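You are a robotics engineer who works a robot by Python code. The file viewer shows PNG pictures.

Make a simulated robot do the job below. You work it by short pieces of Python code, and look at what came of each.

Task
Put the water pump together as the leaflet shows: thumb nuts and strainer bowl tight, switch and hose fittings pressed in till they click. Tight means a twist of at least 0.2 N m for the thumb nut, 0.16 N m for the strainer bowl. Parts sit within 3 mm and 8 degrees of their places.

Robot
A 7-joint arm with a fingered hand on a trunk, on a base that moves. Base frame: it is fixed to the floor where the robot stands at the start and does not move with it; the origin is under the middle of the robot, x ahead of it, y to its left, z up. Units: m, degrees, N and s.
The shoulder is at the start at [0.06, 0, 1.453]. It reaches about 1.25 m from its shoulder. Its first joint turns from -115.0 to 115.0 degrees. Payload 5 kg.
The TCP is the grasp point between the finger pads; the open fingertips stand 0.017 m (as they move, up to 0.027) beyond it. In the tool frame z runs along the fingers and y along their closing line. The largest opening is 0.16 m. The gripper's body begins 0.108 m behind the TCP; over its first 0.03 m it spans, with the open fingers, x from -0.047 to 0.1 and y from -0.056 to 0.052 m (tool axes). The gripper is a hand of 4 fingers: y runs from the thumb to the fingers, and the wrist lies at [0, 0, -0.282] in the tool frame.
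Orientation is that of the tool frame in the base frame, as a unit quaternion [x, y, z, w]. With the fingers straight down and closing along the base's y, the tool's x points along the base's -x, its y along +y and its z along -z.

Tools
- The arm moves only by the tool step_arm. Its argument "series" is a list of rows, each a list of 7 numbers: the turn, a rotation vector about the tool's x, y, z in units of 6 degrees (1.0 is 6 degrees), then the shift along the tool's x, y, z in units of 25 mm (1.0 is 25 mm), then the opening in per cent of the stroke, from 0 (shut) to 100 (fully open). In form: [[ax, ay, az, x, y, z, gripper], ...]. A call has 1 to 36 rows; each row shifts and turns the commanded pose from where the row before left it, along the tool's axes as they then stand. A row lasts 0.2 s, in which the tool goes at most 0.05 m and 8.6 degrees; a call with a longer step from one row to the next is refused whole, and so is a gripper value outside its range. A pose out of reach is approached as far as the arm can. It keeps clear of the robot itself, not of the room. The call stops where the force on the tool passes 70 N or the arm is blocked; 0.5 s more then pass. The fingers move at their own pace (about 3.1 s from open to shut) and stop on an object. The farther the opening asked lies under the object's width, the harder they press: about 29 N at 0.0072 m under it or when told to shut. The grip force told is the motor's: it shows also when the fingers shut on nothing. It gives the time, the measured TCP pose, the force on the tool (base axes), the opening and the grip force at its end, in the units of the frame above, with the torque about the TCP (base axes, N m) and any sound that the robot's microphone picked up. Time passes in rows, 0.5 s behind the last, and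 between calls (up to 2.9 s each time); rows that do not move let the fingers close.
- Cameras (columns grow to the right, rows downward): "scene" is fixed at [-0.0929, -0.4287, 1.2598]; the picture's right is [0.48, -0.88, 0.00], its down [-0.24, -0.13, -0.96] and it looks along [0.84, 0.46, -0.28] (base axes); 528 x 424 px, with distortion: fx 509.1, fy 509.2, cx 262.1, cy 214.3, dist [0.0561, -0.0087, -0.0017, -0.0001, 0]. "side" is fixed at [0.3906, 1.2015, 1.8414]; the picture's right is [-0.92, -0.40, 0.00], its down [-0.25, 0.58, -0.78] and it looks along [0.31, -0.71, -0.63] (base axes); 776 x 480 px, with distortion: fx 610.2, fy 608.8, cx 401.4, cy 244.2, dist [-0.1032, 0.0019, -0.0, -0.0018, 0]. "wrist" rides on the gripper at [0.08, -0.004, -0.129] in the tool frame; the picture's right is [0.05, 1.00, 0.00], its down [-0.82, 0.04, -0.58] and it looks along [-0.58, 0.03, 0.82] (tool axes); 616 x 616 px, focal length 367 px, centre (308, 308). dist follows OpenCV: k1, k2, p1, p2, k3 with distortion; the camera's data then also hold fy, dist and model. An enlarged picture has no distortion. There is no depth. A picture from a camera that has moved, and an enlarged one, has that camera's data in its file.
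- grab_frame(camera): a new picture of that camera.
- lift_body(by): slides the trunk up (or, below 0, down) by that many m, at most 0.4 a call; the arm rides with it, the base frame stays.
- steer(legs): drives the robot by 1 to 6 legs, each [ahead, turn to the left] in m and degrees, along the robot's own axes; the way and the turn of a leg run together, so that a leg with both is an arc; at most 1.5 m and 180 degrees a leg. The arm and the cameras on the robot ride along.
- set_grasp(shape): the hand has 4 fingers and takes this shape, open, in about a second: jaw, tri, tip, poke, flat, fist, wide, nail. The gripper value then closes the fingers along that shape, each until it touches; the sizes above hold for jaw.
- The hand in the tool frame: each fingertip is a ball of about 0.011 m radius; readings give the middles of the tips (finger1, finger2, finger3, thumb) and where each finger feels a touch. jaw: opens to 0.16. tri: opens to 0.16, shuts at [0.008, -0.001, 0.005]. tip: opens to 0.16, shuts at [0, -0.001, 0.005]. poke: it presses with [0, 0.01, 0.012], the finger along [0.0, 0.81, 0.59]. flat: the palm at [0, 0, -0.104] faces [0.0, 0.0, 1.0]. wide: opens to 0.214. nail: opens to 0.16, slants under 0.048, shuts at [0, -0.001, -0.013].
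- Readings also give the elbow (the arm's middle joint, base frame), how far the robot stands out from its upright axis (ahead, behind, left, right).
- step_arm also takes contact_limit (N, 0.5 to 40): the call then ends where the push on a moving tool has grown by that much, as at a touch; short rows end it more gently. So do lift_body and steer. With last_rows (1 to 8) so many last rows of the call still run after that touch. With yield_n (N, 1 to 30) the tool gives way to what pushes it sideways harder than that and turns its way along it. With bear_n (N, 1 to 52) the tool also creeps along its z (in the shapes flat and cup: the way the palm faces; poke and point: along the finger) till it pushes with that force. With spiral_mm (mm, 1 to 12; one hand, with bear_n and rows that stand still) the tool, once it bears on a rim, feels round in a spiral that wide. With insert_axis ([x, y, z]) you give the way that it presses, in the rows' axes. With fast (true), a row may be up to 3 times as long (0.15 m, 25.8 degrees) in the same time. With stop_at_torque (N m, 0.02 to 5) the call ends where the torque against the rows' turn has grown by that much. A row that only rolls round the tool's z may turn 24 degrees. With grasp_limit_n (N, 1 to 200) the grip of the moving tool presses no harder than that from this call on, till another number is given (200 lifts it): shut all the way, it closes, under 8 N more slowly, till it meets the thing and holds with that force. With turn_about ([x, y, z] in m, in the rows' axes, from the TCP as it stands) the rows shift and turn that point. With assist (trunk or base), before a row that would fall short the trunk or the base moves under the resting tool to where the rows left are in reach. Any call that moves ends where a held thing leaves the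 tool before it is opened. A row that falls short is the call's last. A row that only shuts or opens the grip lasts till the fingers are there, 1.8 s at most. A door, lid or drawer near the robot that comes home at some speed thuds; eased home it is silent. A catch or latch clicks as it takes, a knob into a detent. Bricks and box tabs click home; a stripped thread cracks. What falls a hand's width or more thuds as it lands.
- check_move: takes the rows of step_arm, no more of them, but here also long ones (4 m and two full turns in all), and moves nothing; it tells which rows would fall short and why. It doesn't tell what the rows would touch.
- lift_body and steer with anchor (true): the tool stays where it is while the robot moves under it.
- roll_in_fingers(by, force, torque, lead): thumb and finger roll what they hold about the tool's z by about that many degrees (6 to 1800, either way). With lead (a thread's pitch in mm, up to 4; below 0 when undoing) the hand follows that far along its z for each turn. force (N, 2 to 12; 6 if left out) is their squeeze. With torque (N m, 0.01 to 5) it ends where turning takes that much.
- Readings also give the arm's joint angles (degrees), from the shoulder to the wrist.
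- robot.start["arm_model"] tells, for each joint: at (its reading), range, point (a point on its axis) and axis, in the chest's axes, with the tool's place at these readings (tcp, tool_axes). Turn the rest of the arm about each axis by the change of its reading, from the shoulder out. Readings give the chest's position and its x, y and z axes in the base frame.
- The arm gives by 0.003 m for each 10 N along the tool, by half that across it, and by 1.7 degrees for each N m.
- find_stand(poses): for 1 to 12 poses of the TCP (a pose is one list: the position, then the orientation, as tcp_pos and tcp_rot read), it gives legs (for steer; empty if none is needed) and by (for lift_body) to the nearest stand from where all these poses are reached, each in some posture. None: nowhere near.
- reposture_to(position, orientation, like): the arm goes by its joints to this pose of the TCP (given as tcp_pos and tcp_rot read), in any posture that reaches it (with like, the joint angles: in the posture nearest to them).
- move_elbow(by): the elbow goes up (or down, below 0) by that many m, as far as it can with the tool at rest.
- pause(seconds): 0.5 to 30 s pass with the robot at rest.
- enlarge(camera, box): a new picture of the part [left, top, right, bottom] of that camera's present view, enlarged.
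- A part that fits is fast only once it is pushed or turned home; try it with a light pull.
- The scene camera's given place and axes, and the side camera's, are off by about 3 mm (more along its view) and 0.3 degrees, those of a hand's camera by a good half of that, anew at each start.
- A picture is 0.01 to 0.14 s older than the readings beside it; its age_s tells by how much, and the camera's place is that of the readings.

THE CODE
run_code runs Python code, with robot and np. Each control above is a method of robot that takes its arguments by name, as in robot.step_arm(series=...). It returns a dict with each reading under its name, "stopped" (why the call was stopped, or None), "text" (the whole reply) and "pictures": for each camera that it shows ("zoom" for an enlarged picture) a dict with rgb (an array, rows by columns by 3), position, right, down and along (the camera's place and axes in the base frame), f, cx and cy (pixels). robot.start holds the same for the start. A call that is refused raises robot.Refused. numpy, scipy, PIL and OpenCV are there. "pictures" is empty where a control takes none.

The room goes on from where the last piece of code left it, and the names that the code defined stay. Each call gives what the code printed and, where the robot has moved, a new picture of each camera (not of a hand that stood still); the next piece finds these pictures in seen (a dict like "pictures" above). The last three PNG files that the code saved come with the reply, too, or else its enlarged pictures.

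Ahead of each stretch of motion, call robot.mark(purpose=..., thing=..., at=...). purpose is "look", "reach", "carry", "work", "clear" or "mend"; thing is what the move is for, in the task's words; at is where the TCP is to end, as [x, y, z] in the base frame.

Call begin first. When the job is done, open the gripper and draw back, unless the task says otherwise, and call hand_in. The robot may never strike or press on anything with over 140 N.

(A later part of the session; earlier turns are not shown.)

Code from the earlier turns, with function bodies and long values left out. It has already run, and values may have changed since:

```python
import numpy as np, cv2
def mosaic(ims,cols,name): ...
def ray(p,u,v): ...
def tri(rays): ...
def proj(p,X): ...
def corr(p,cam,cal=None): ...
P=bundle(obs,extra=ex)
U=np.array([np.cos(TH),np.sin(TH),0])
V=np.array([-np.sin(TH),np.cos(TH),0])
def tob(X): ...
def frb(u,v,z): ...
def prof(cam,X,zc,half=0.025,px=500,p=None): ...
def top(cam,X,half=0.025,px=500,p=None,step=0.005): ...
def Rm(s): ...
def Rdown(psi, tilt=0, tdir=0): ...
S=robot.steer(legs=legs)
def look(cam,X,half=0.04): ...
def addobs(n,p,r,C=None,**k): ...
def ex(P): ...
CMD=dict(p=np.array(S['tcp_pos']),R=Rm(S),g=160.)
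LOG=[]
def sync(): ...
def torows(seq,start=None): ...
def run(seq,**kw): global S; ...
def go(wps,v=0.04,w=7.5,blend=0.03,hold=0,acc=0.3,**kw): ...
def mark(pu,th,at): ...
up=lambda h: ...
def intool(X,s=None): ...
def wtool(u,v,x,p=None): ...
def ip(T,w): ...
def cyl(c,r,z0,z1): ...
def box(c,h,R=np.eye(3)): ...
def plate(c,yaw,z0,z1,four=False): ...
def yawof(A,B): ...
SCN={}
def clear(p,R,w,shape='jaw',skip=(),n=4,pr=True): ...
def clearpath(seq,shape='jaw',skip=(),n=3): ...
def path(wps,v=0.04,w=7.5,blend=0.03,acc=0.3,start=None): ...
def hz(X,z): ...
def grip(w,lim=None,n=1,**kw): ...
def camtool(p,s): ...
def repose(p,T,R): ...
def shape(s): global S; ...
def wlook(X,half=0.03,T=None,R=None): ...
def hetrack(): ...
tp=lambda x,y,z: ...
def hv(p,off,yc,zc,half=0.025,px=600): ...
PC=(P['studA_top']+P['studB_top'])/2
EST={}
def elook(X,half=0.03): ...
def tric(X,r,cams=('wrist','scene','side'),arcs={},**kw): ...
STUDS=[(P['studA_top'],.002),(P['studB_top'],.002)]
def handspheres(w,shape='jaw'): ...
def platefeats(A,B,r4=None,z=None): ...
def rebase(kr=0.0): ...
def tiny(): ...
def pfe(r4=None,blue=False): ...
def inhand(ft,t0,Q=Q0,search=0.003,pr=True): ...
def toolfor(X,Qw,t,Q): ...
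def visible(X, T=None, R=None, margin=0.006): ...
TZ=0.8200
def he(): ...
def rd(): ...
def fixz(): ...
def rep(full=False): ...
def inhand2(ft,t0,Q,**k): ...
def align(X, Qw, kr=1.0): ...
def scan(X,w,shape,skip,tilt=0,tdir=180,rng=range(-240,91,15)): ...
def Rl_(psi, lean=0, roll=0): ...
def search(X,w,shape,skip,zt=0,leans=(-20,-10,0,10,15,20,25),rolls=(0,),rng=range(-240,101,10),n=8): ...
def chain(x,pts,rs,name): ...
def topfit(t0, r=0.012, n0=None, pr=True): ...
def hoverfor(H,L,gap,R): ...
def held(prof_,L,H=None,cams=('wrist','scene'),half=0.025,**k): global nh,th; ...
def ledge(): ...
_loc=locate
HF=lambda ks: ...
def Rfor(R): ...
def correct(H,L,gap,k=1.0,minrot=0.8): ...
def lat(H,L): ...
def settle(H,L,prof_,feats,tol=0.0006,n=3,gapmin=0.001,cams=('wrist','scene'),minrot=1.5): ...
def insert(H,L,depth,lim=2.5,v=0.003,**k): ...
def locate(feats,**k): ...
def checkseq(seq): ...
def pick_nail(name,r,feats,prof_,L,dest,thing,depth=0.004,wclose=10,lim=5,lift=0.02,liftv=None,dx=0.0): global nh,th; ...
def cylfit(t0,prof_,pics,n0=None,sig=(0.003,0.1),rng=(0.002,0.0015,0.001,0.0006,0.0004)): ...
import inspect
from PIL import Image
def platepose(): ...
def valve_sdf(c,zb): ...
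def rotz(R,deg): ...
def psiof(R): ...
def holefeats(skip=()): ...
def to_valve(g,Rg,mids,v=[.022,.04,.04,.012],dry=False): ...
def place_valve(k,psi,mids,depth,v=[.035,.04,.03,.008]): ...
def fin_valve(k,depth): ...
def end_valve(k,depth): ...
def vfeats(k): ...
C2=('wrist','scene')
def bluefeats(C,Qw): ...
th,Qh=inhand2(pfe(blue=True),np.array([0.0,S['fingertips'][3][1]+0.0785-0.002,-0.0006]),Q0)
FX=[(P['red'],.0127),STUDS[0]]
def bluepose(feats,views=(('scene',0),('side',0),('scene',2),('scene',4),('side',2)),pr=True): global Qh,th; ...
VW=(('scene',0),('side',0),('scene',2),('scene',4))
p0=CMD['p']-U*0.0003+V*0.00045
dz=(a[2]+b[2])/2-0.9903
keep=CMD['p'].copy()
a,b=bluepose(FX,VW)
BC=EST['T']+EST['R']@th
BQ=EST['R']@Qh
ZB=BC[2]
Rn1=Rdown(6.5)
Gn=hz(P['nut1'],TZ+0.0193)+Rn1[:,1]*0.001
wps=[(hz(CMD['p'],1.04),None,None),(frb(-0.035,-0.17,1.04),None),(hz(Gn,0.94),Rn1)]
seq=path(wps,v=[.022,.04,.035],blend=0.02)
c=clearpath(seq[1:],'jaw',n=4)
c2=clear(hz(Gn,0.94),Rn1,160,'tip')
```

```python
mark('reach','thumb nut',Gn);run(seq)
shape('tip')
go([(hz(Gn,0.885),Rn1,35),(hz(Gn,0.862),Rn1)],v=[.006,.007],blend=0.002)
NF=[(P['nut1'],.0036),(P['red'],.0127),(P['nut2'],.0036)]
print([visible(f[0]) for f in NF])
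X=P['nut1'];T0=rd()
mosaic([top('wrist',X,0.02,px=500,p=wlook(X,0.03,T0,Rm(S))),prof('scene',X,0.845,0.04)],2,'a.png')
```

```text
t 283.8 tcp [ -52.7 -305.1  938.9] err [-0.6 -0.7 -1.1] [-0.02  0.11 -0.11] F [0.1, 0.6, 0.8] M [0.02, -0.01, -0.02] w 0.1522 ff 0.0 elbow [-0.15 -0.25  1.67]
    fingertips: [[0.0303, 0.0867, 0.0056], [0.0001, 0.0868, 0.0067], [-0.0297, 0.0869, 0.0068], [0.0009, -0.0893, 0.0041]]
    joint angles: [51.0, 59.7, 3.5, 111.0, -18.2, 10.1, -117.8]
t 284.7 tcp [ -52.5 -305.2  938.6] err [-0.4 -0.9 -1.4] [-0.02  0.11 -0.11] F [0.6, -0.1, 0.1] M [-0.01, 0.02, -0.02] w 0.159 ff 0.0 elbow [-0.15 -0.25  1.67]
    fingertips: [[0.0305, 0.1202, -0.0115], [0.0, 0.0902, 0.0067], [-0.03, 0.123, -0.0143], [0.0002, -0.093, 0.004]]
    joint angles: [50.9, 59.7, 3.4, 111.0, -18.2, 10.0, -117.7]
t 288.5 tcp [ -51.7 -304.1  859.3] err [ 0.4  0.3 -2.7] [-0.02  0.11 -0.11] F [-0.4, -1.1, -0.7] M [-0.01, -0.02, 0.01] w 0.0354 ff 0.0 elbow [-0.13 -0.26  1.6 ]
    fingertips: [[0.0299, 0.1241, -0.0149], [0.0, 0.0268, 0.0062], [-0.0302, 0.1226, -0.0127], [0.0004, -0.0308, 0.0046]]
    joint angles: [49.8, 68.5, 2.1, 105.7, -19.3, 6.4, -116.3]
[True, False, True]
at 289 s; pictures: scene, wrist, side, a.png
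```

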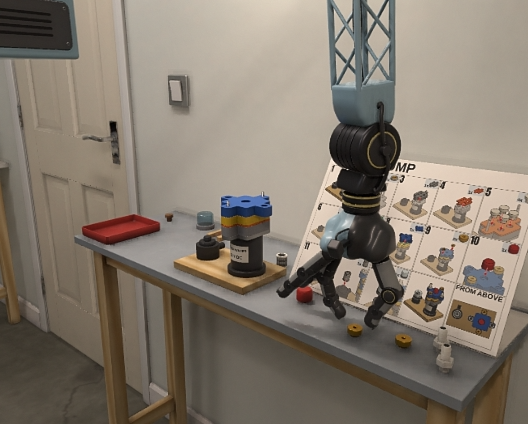

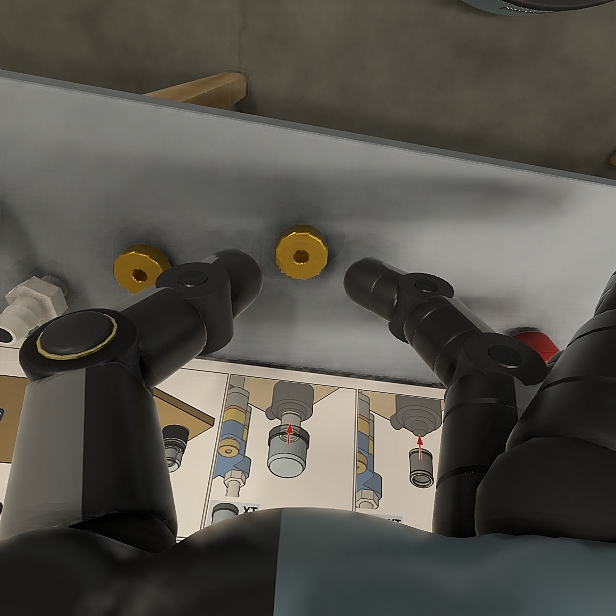

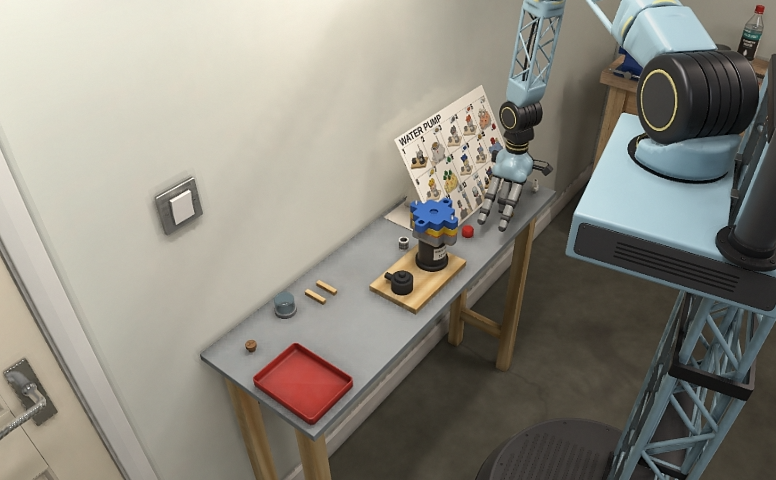

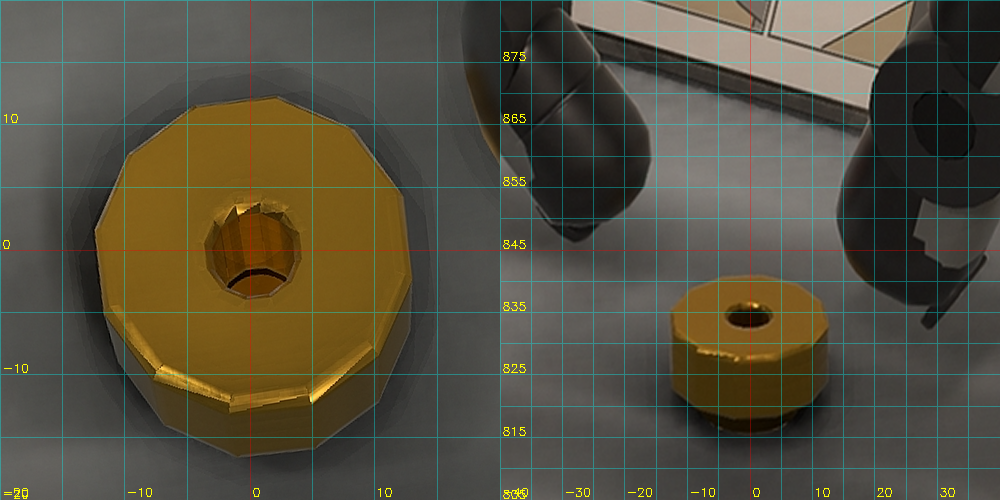

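```python
NF=[(P['nut1'],.0038),(P['nut2'],.0038)]
keep=CMD['p'];CMD['p']=rd();T,R=_loc(NF);CMD['p']=keep;ims=list(EST['ims'])
assert np.linalg.norm(T-rd())<0.003
rebase()
go([(hz(Gn,0.852),Rn1),(Gn,Rn1)],v=[.005,.003],blend=0.002,contact_limit=3)
if S['stopped']: fixz()
T,R=_loc(NF[:1]);print(np.round(R.T@(T-Gn)*1000,2))
mosaic(ims+EST['ims']+[prof('scene',P['nut1'],0.832,0.04,260)],4,'b.png');mosaic([prof('scene',P['nut1'],0.832,0.045,700)],1,'a.png')
```

```text
EST [ -51.77 -304.19  860.06] -cmd [-0.11 -0.07  0.76] -read [-0.1 -0.1  0.8] rot-cmd [-0.    0.15  0.04] res 0.05 r [3.6, 3.4]
t 290.2 tcp [ -52.  -305.1  839.3] err [ 0.1 -0.7  0. ] [-0.02  0.11 -0.11] F [-0.3, -0.4, -0.1] M [0.04, -0.01, 0.0] w 0.0354 ff 0.0 elbow [-0.12 -0.26  1.58]
    fingertips: [[0.0299, 0.1241, -0.0149], [0.0, 0.0268, 0.0062], [-0.0302, 0.1226, -0.0127], [0.0004, -0.0308, 0.0046]]
    joint angles: [49.6, 70.7, 1.8, 104.1, -19.6, 5.6, -116.0]
EST [ -52.12 -304.42  839.28] -cmd [-0.05 -0.03 -0.02] -read [-0.1  0.7 -0. ] rot-cmd [-0.03  0.12 -0.1 ] res 0.0 r [3.7]
[ 0.05 -0.03  0.02]
at 290 s; pictures: scene, wrist, side, b.png, a.png
```

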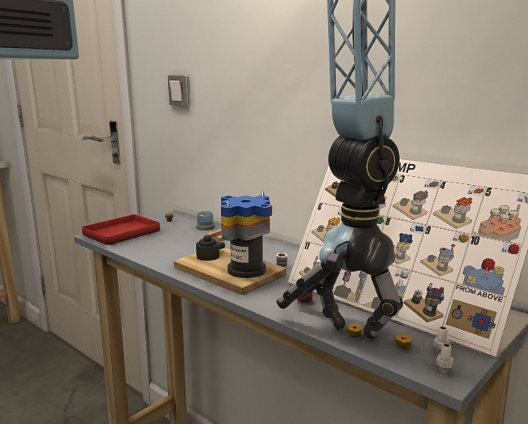

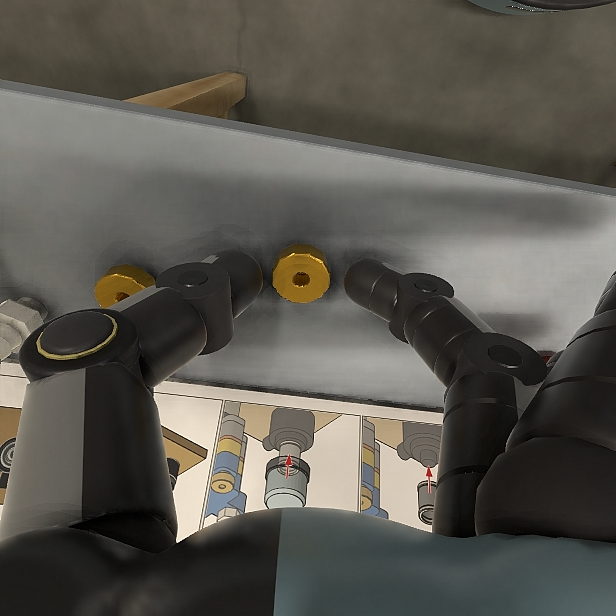

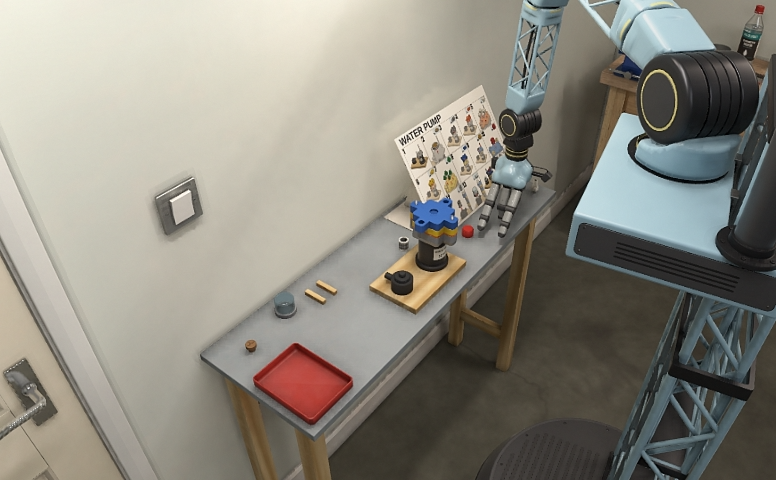

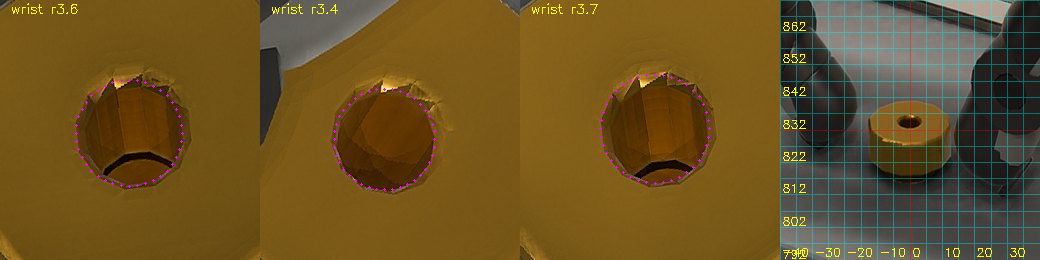

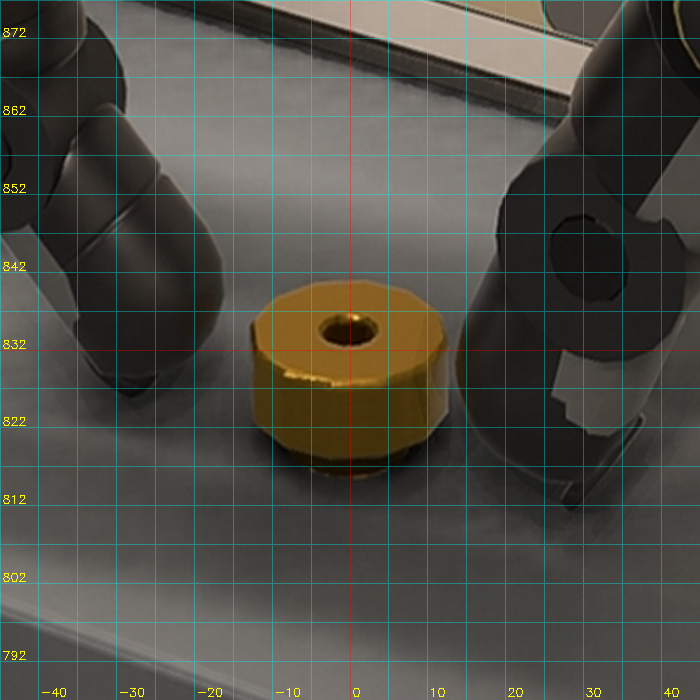

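```python
NUT=[(0.0037,0.0003,'all'),(0.0124,0.0005,'all'),(0.0124,0.0099,55),(0.0125,(0.002,0.009),'sil',('scene','side'))]
rebase();T,R=EST['T'],EST['R']
grip(10,7,n=2)
mark('carry','thumb nut',P['studB_top'])
go([(CMD['p']+up(0.025),)],v=0.007)
th=R.T@(P['nut1']-T);nh=R.T@up(1)
EST['T'],EST['R'],EST['t']=rd(),Rm(S),S['clock']
held(NUT,0.014,cams=C2);mosaic(EST['cims'],2,'a.png')
```

```text
t 291.7 tcp [ -52.  -305.1  839.1] err [ 0.1 -0.7 -0.2] [-0.02  0.11 -0.11] F [-0.1, -0.1, 0.1] M [0.03, 0.0, 0.03] w 0.022 ff 6.7 elbow [-0.12 -0.26  1.58]
    mean force: [-0.18, -0.34, 0.08]
    fingertips: [[0.0303, 0.1078, -0.0022], [0.0003, 0.0197, 0.0059], [-0.029, 0.1077, -0.0026], [0.0004, -0.0245, 0.0039]]
    touch: [-, [0.0005, 0.0109, 0.0061], -, [0.0002, -0.0142, 0.0054]]
    joint angles: [49.6, 70.8, 1.8, 104.1, -19.6, 5.6, -116.0]
t 292.9 tcp [ -53.7 -304.6  865. ] err [-1.6 -0.2  0.7] [-0.13  0.09 -0.11] F [-0.2, -0.3, -0.9] M [-0.05, -0.02, 0.01] w 0.022 ff 6.3 elbow [-0.13 -0.26  1.6 ]
    fingertips: [[0.0302, 0.0982, 0.0044], [0.0003, 0.0197, 0.0059], [-0.0298, 0.0944, 0.004], [0.0004, -0.0245, 0.0039]]
    touch: [-, [-0.0001, 0.0111, 0.0066], -, [0.0004, -0.014, 0.0064]]
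    joint angles: [49.9, 67.9, 2.1, 106.2, -19.9, 6.3, -115.8]
held [-0.27 -1.18  4.53] tilt u,v [ 0.7 -1.7]
at 293 s; pictures: scene, wrist, side, a.png
```

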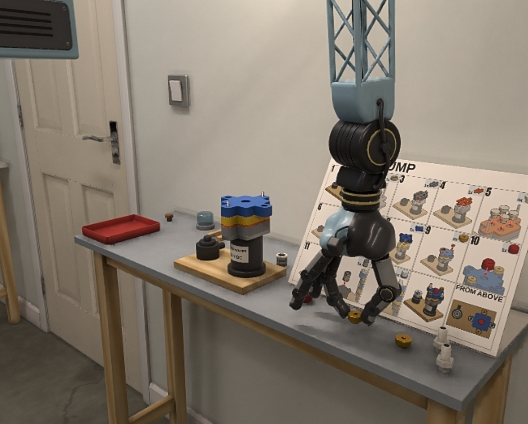

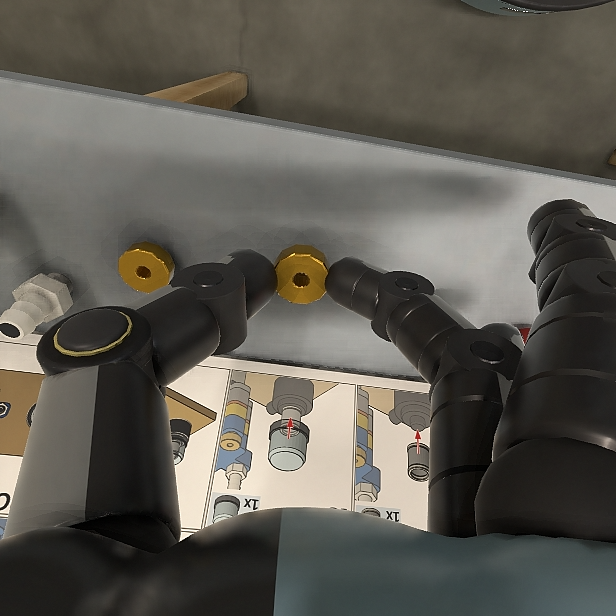

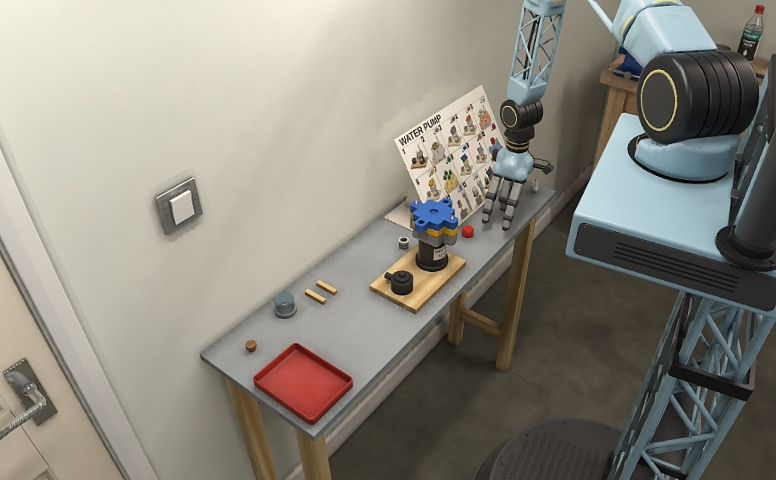

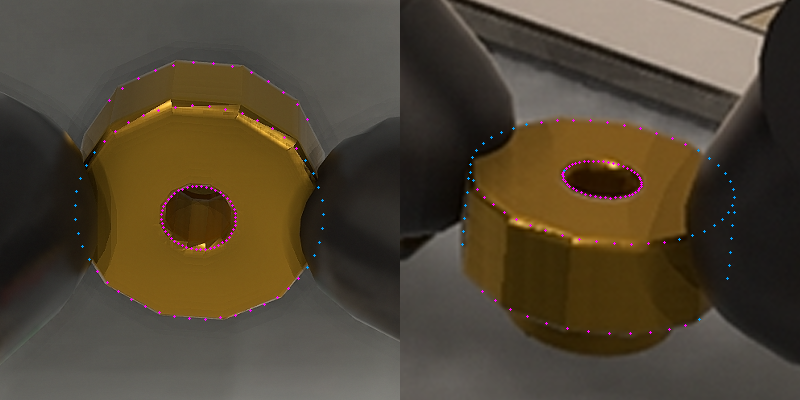

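```python
del SCN['nut1']
H=P['studB_top'];L=0.014
Rp=Rdown(2);Tn=hoverfor(H,L,0.004,Rp)
wps=[(frb(-0.045,-0.275,0.98),None),(frb(-0.02,-0.19,1.05),None),(hz(Tn,1.05),Rp),(Tn,Rp)]
seq=path(wps,v=[.035,.04,.03,.008],blend=0.018);c=clearpath(seq,'tip',n=4,skip=('studB',));print(len(seq),c)
assert c[0][0]>8
run(seq)
BLF=bluefeats(BC,BQ)
SF=[STUDS[0],BLF[2],BLF[3],BLF[4]]
print([visible(f[0]) for f in SF])
locate(SF);ims=EST['ims'];held(NUT,L,H,cams=C2);mosaic(EST['cims'],2,'a.png');mosaic(ims,4,'b.png')
```

```text
18 [(15.1, 'bluep', 'nail', 17), (29.4, 'table', 'nail', 0), (30.2, 'red', 'f3_2', 0), (35.1, 'stack', 'nail', 17)]
t 296.9 tcp [  52.9   -1.2 1027. ] err [ 1.  -2.4  1.2] [ 0.21  0.14 -0.09] F [0.1, -0.6, 0.2] M [0.02, 0.03, -0.01] w 0.022 ff 7.2 elbow [-0.09  0.    1.75]
    fingertips: [[0.0298, 0.0976, 0.0034], [0.0003, 0.0197, 0.0059], [-0.0298, 0.0944, 0.004], [0.0004, -0.0245, 0.0039]]
    touch: [-, [-0.0002, 0.0112, 0.0063], -, [-0.0001, -0.0141, 0.0052]]
    joint angles: [16.2, 49.1, 1.6, 117.3, -4.5, 13.8, -92.8]
[False, True, True, True]
EST [  52.75    0.28 1026.9 ] -cmd [ 0.8  -0.85  1.14] -read [-0.2  1.5 -0.1] rot-cmd [ 0.21  0.17 -0.18] res 0.01 r [10.4, 7.4, 7.4]
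held [-0.93 -1.15  5.73] tilt u,v [ 0.6 -3. ] bottom-hole [ 1.4  -0.49  3.95]
at 297 s; pictures: scene, wrist, side, a.png, b.png
```

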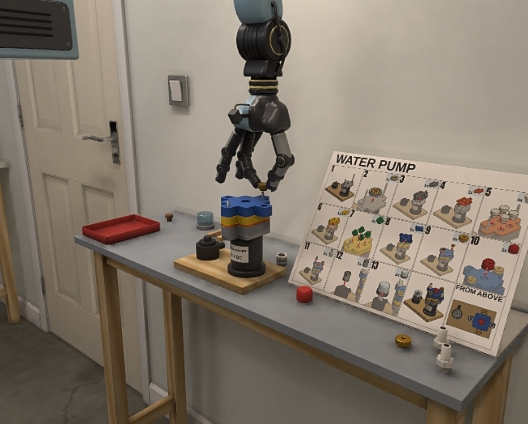

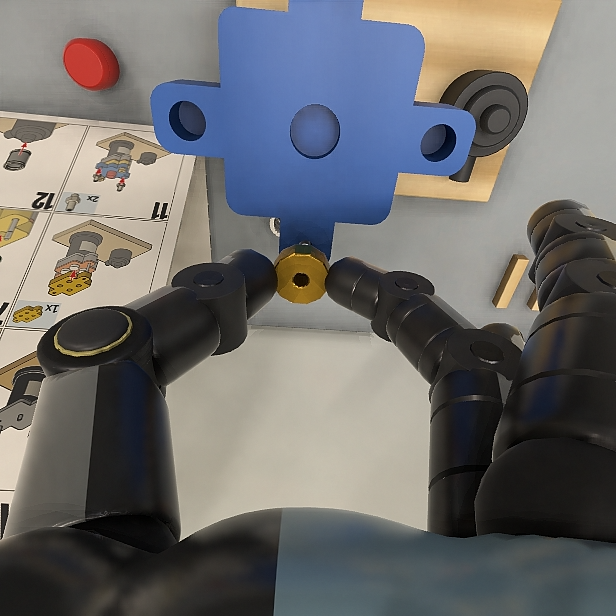

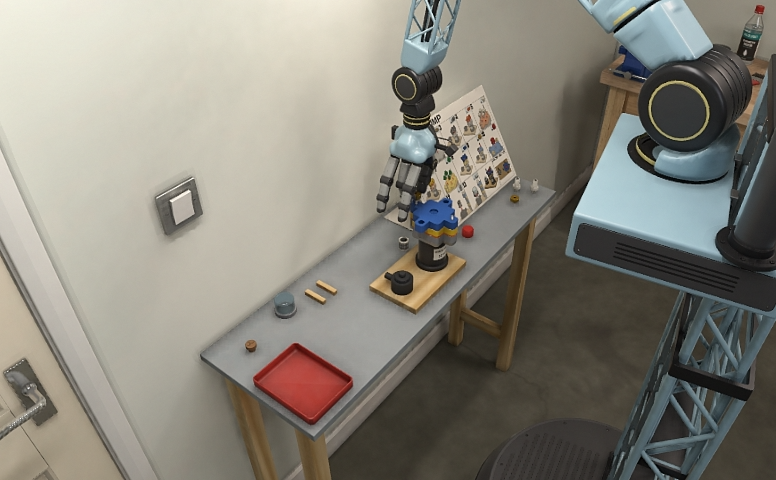

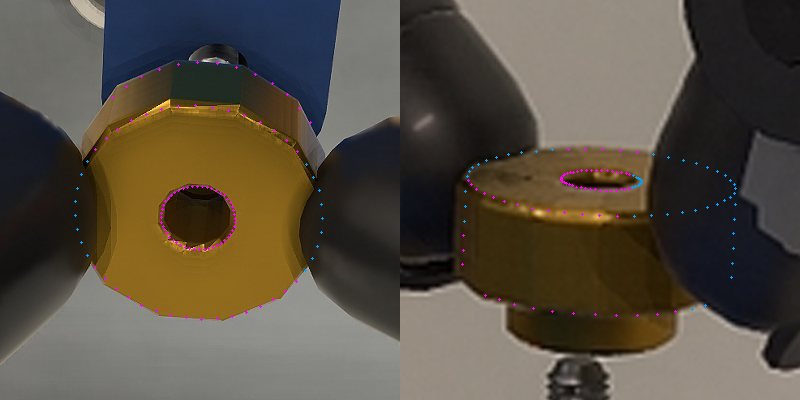

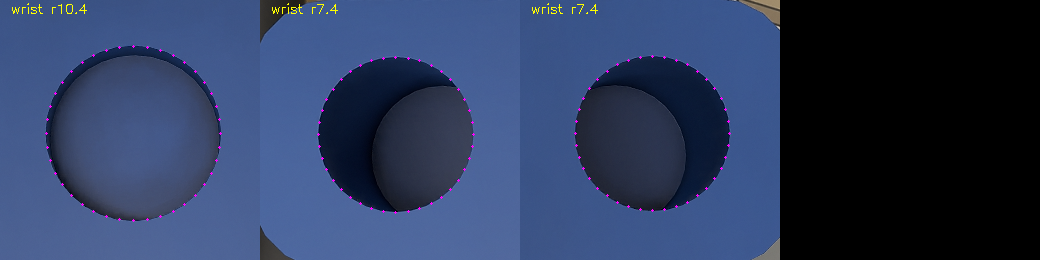

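```python
NUT2=NUT+[(0.0078,0.0139,60,('scene',)),(0.008,(0.0125,0.0136),'sil',('scene',))]
held(NUT2,L,H,cams=C2)
Tn,Rn=correct(H,L,0.0012,k=0.6,minrot=0.8);go([(Tn,Rn)],v=0.002,w=1.5)
locate(SF);held(NUT2,L,H,cams=C2);e,g=lat(H,L);ims=EST['cims']
if e<0.0012:
    mark('work','thumb nut',hz(H,1.012))
    insert(H,L,0.008,lim=3,v=0.0015)
    locate(SF);held(NUT,L,H,cams=C2);ims=ims+EST['cims']
mosaic(ims,2,'a.png');mosaic([prof('scene',H,1.008,0.025,600)],1,'b.png')
```

```text
held [-1.2  -1.13  6.13] tilt u,v [ 0.6 -5.3] bottom-hole [1.67 0.08 3.59]
  move [-1.79  1.03 -2.42] [-3.18 -0.34  0.  ]
t 297.7 tcp [  49.9    1.5 1025.6] err [-1.1  0.2  1.1] [ 0.32  0.06 -0.22] F [-0.1, -0.2, -0.2] M [0.0, -0.03, -0.02] w 0.0219 ff 6.9 elbow [-0.09  0.04  1.75]
    fingertips: [[0.0298, 0.0976, 0.0034], [0.0003, 0.0197, 0.0059], [-0.0298, 0.0944, 0.004], [0.0004, -0.0245, 0.0039]]
    touch: [-, [0.0004, 0.0112, 0.0053], -, [-0.0007, -0.0142, 0.0069]]
    joint angles: [11.1, 49.2, -2.4, 118.0, -4.7, 12.5, -90.0]
EST [  50.17    2.1  1025.05] -cmd [-0.79  0.79  0.57] -read [ 0.3  0.6 -0.5] rot-cmd [ 0.32  0.1  -0.21] res 0.0 r [10.4, 7.4, 7.4]
held [-0.99 -1.41  5.82] tilt u,v [ 0.5 -1.1] bottom-hole [-1.06  0.28  2.08]
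t 299.8 tcp [  51.1    0.6 1016.8] err [ 0.1 -1.3  1.8] [ 0.31  0.18 -0.1 ] F [0.3, 0.5, 1.1] M [0.01, 0.01, -0.01] w 0.022 ff 7.3 elbow [-0.09  0.04  1.74]
    fingertips: [[0.0298, 0.0976, 0.0034], [0.0003, 0.0197, 0.0059], [-0.0298, 0.0944, 0.004], [0.0004, -0.0245, 0.0039]]
    touch: [-, [-0.0001, 0.011, 0.0064], -, [0.0003, -0.0143, 0.0068]]
    joint angles: [11.0, 50.2, -2.5, 117.5, -4.9, 12.1, -89.7]
    stopped in row 7: the force on the tool changed by as much as was asked; the commanded pose now lies on the row's line, as far along as the tool got
EST [  51.41    1.93 1016.86] -cmd [0.5  0.03 0.06] -read [0.4 1.4 0.1] rot-cmd [ 0.24  0.14 -0.2 ] res 0.02 r [10.4, 7.4, 7.4]
held [-0.81 -1.37  5.59] tilt u,v [ 0.7 -1.5] bottom-hole [-0.06  0.25 -5.87]
at 300 s; pictures: scene, wrist, side, a.png, b.png
```

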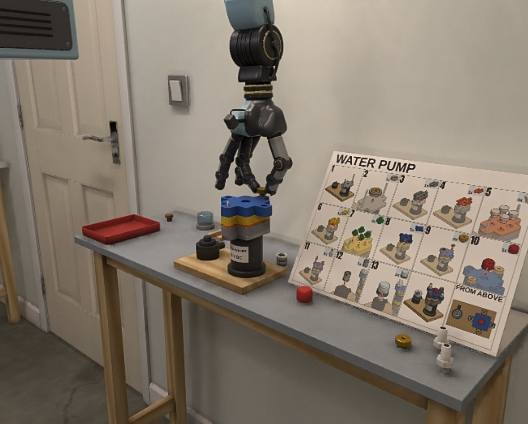

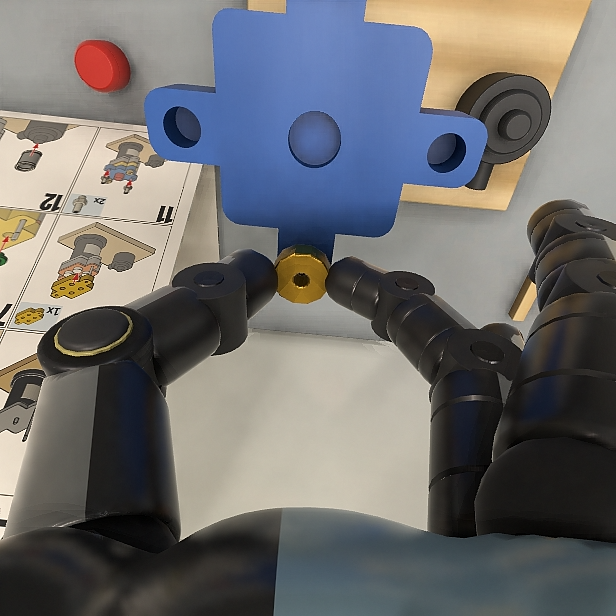

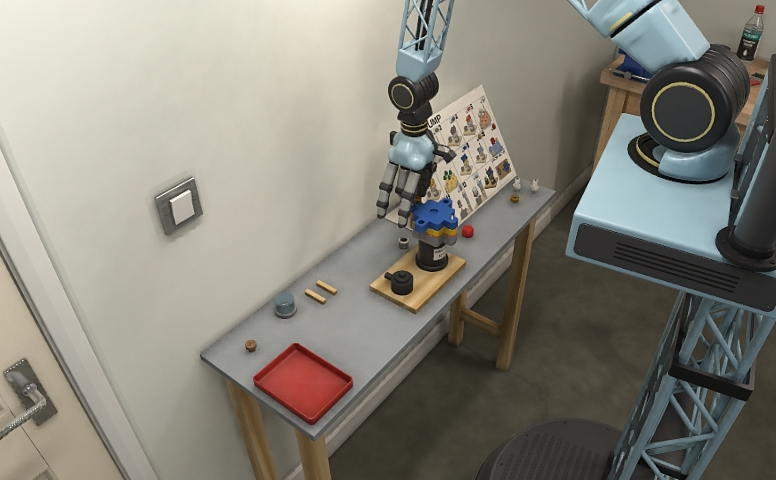

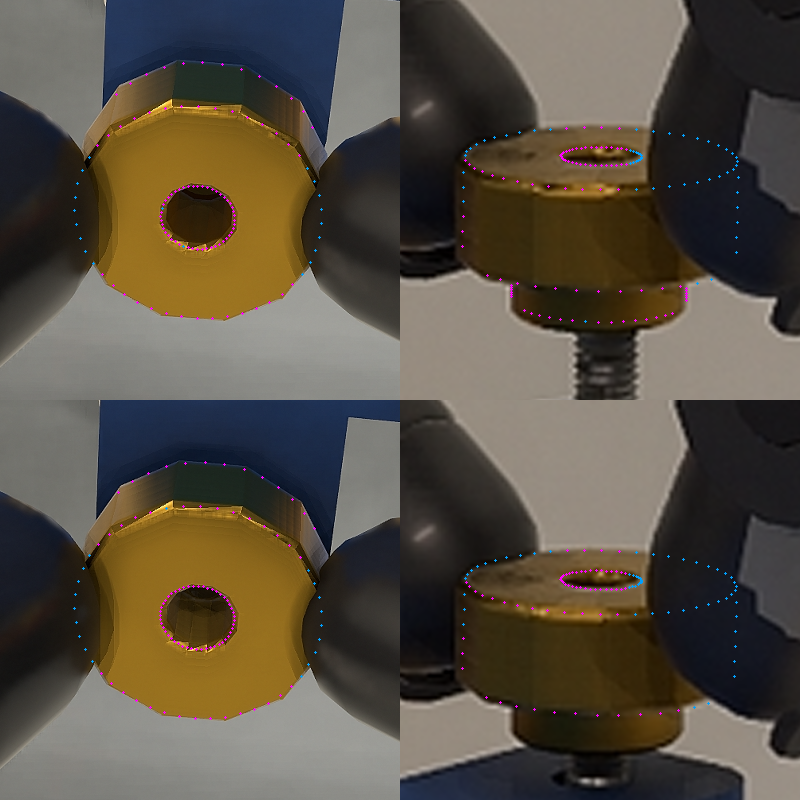

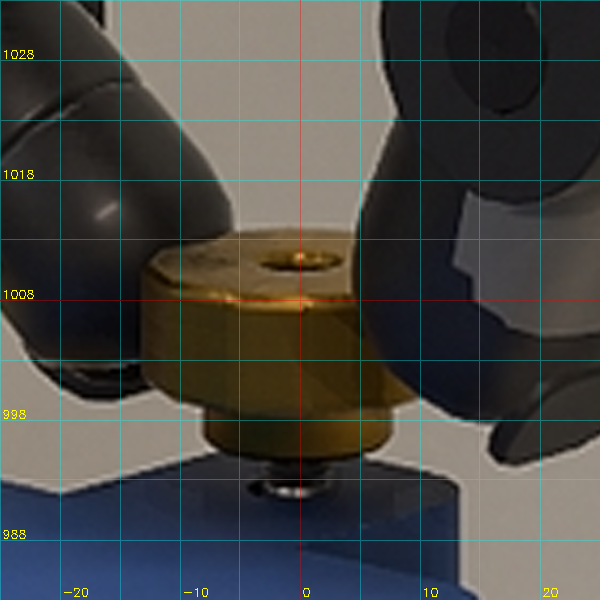

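```python
def rollit(**kw):
    global S
    S=robot.roll_in_fingers(**kw);LOG.append({k:v for k,v in S.items() if k!='pictures'})
    CMD['p']=rd();CMD['g']=S['grip_width']*1000;rep();return S
def nutz(H,z0):
    keep=CMD['p'];locate(SF);T,R=EST['T'],EST['R']
    global th,nh
    th=R.T@(hz(H,z0)-T);nh=R.T@up(1)
    X,n=held(NUT,L,H,cams=C2);print('nut top %.2f  gap %.2f'%(X[2]*1000,(X[2]-0.0142-ZB)*1000));return X
rebase();Rp=Rdown(2)
Tn=hz(H-Rp@np.array([-0.0002,-0.0014,0]),1.0138)
go([(CMD['p'],CMD['R'],30),(Tn,Rp,30)],v=0.002,w=1.6)
X0=nutz(H,1.0113)
mark('work','thumb nut',hz(Tn,1.009))
rollit(by=720,lead=1.0,force=6)
X1=nutz(H,1.0093)
mosaic(EST['cims']+[prof('scene',H,1.004,0.02,400)],3,'a.png')
```

```text
t 302.1 tcp [  51.1    1.7 1014.4] err [-0.8 -0.1  0.6] [ 0.07  0.36 -0.09] F [0.1, 0.6, 0.5] M [-0.02, -0.01, -0.01] w 0.0307 ff 0.1 elbow [-0.09  0.01  1.74]
    fingertips: [[0.0295, 0.1248, -0.015], [-0.0006, 0.0254, 0.0059], [-0.0302, 0.1228, -0.0117], [-0.0002, -0.0277, 0.0042]]
    joint angles: [15.7, 50.6, 1.3, 117.0, -5.0, 12.8, -92.0]
EST [  50.94    1.85 1013.88] -cmd [-0.97  0.05  0.08] -read [-0.1  0.1 -0.5] rot-cmd [-0.01  0.32 -0.06] res 0.03 r [10.4, 7.4, 7.4]
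held [-1.27 -1.37  2.38] tilt u,v [ 1.  -0.6] bottom-hole [-0.17  0.26 -5.73]
nut top 1011.50  gap 4.95
t 364.1 tcp [  52.1   -0.4 1012.8] err [0. 0. 0.] [  0.52   0.87 155.75] F [0.8, -0.1, 0.0] M [-0.01, -0.02, 0.01] w 0.0282 ff 0.1 elbow [-0.08  0.12  1.72]
    mean force: [-0.18, -0.02, 0.04]
    fingertips: [[0.0299, 0.1236, -0.0163], [-0.0005, 0.0253, 0.0072], [-0.0303, 0.1247, -0.015], [-0.0002, -0.0277, 0.0042]]
    joint angles: [-2.1, 53.0, -19.7, 116.7, 51.3, 19.5, 62.4]
    fingers rolled: 720.0
    strokes: 8
EST [  53.64    0.04 1013.06] -cmd [1.53 0.44 0.26] -read [1.5 0.4 0.3] rot-cmd [  0.52   0.8  155.69] res 0.02 r [10.4, 7.4]
held [-1.7  -0.07  3.58] tilt u,v [-1.2  0.3] bottom-hole [ 0.18  0.24 -7.74]
nut top 1009.49  gap 2.94
at 364 s; pictures: scene, wrist, side, a.png
```

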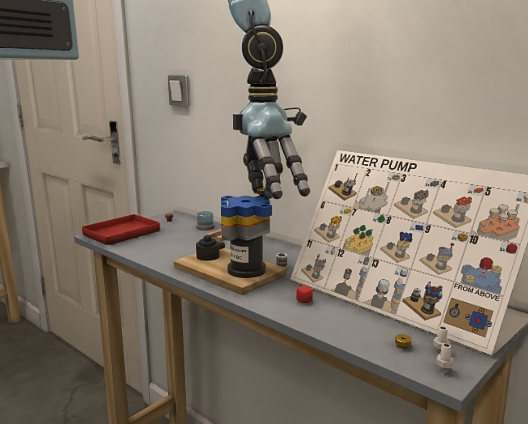

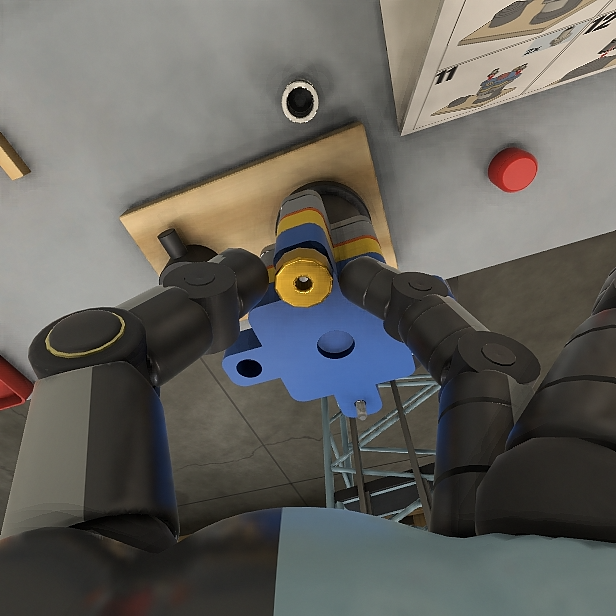

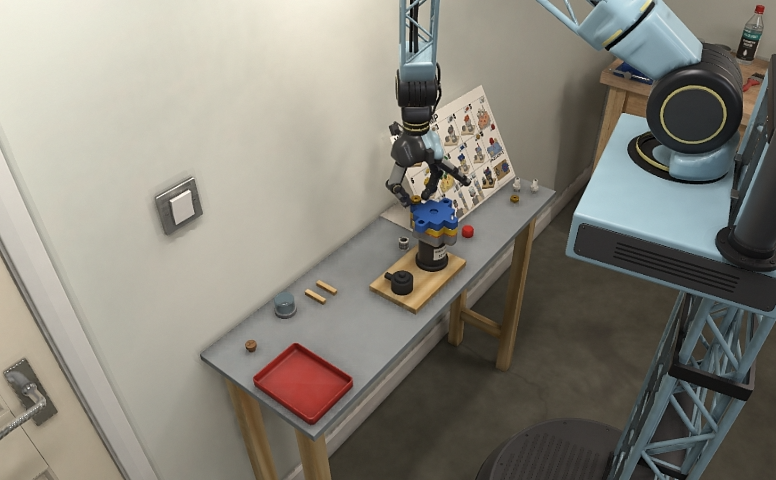

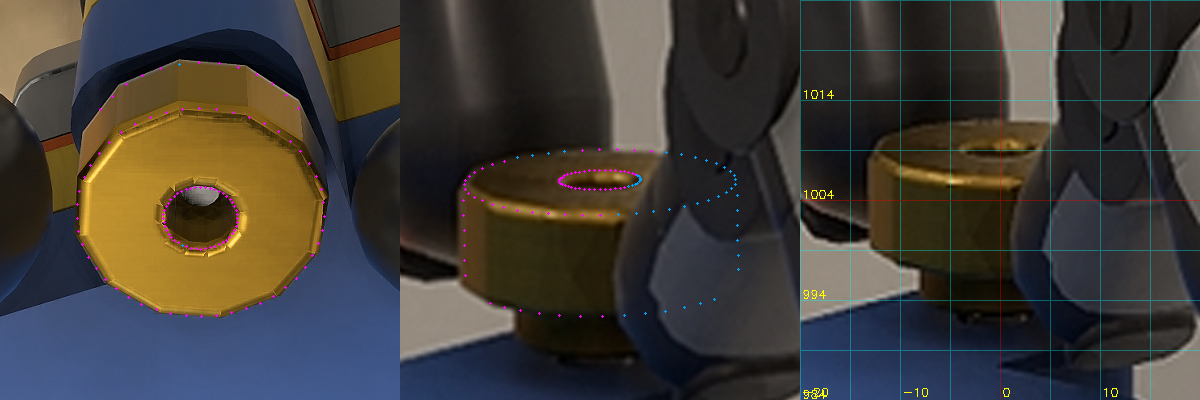

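```python
print(S['text'][:600])
CMD['R']=Rm(S);print('psi',psiof(CMD['R']))
print([(j.get('range'),j.get('at')) for j in robot.start['arm_model']['joints']] if isinstance(robot.start['arm_model'],dict) and 'joints' in robot.start['arm_model'] else robot.start['arm_model'])
a0=robot.start['pictures']['scene']['rgb'];a1=robot.grab_frame(camera='scene')['pictures']['scene']['rgb']
s0=robot.start['pictures']['side']['rgb'];s1=robot.grab_frame(camera='side')['pictures']['side']['rgb']
def ov(a,b,box,k=3):
    l,t,r,bt=box;g0=cv2.cvtColor(a,cv2.COLOR_RGB2GRAY)[t:bt,l:r];g1=cv2.cvtColor(b,cv2.COLOR_RGB2GRAY)[t:bt,l:r]
    return cv2.resize(np.dstack([g0,g1,g1]),None,fx=k,fy=k,interpolation=cv2.INTER_CUBIC)
Image.fromarray(np.hstack([ov(a0,a1,(270,130,528,380)),ov(s0,s1,(370,75,560,262),4)[:750].copy() if False else cv2.resize(ov(s0,s1,(370,75,560,262),4),(760,750))])).save('a.png')
```

```text
clock: 364.1
tcp_pos: [0.8411, 0.0845, 1.013]
tcp_rot: [0.952, -0.307, -0.004, 0.005]
force: [0.8, -0.1, 0.0]
mean force: [-0.18, -0.02, 0.04]
ft_torque: [-0.01, -0.02, 0.01]
grip_width: 0.0282
finger_force: 0.1
shape: tip
fingertips: [[0.0299, 0.1236, -0.0163], [-0.0005, 0.0253, 0.0072], [-0.0303, 0.1247, -0.015], [-0.0002, -0.0277, 0.0042]]
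joint angles: [-2.1, 53.0, -19.7, 116.7, 51.3, 19.5, 62.4]
elbow: [0.7381, 0.2333, 1.7224]
trunk travel left (down, up): [-0.808, 0.182]
robot x, y, heading: [0.255, 0.2639, -3.8]
stands out: [0.695, 0.31, 0.35, 0.35]
chest position: [0.2546, 0.2621, 1.45
psi -202.24528413220588
{'at': [34.34, 31.8, -0.37, 120.47, 0.61, 27.7, -125.18], 'range': [[-112.0, 112.0], [-18.0, 155.0], [-147.0, 147.0], [2.0, 147.0], [-164.0, 164.0], [-115.0, 115.0], [-172.0, 172.0]], 'point': [[0.0599, 0.0001, -0.0999], [0.0599, 0.0001, 0.0001], [0.1251, -0.0444, 0.1274], [0.3073, -0.1692, 0.4016], [0.395, -0.2303, 0.2912], [0.5144, -0.314, 0.0138], [0.5145, -0.3139, -0.0562]], 'axis': [[0.0001, -0.0001, -1.0], [0.5641, 0.8257, 0.0], [0.4351, -0.2972, 0.8499], [0.5686, 0.8226, -0.0034], [0.3811, -0.267, -0.8851], [0.5762, 0.8173, 0.0015], [0.0013, 0.0009, -1.0]], 'slides': [False, False, False, False, False, False, False], 'tcp': [0.5147, -0.3137, -0.2679], 'tool_axes': [[-1.0, 0.0001, -0.0013], [0.0001, 1.0, 0.0009], [0.0013, 0.0009, -1.0]]}
at 364 s; pictures: a.png
```

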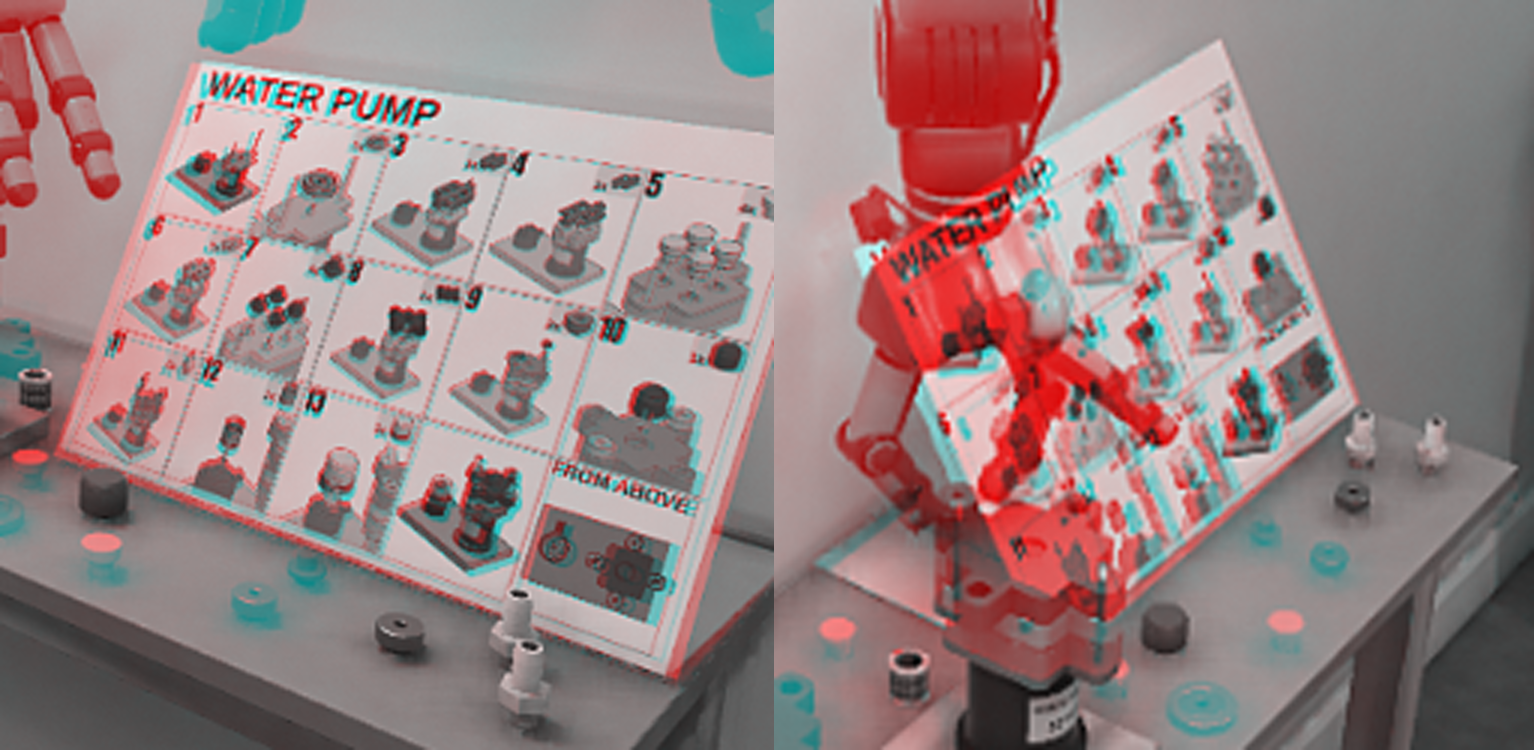

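```python
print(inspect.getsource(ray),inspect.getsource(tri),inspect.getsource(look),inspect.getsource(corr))
BL=frb(0.035,-0.088,0.823);TL=frb(0.183,-0.088,1.084)
pl=[look('scene',BL,0.03),look('scene',TL,0.03),elook(BL,0.03),look('side',TL,0.04)]
ims=[]
for p,X in zip(pl,(BL,TL,BL,TL)):
    q=corr(p,p['cam']);uv=proj(q,X)[0];im=q['rgb'].copy();cv2.circle(im,(int(uv[0]),int(uv[1])),4,(255,0,255),1);print(p['cam'],im.shape,uv)
    c=np.zeros((616,776,3),np.uint8);c[:im.shape[0],:im.shape[1]]=im;ims.append(c)
mosaic(ims,2,'a.png')
```

```text
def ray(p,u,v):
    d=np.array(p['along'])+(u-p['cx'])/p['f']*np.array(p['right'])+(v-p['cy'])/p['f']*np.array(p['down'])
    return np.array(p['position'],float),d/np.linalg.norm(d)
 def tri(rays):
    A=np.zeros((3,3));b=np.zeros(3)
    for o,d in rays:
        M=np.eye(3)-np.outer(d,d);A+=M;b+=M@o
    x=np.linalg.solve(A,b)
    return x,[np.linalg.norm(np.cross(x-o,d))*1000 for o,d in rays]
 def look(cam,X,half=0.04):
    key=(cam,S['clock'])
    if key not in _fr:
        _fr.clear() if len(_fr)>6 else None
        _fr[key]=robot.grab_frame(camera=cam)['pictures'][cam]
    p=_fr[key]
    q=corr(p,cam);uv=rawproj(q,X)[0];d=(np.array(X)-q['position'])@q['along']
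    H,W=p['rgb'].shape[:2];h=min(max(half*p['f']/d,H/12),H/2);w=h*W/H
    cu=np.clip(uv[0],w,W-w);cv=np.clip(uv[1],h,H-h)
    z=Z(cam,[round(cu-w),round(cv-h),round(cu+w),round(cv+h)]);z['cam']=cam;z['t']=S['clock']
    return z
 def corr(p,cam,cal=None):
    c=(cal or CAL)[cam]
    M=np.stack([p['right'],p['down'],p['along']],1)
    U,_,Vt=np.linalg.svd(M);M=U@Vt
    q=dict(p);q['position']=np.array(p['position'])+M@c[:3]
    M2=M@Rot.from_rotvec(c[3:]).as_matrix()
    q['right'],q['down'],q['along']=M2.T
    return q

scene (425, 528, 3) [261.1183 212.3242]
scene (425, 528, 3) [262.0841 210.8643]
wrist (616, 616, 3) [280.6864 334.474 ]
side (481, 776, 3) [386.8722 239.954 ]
at 364 s; pictures: a.png
```

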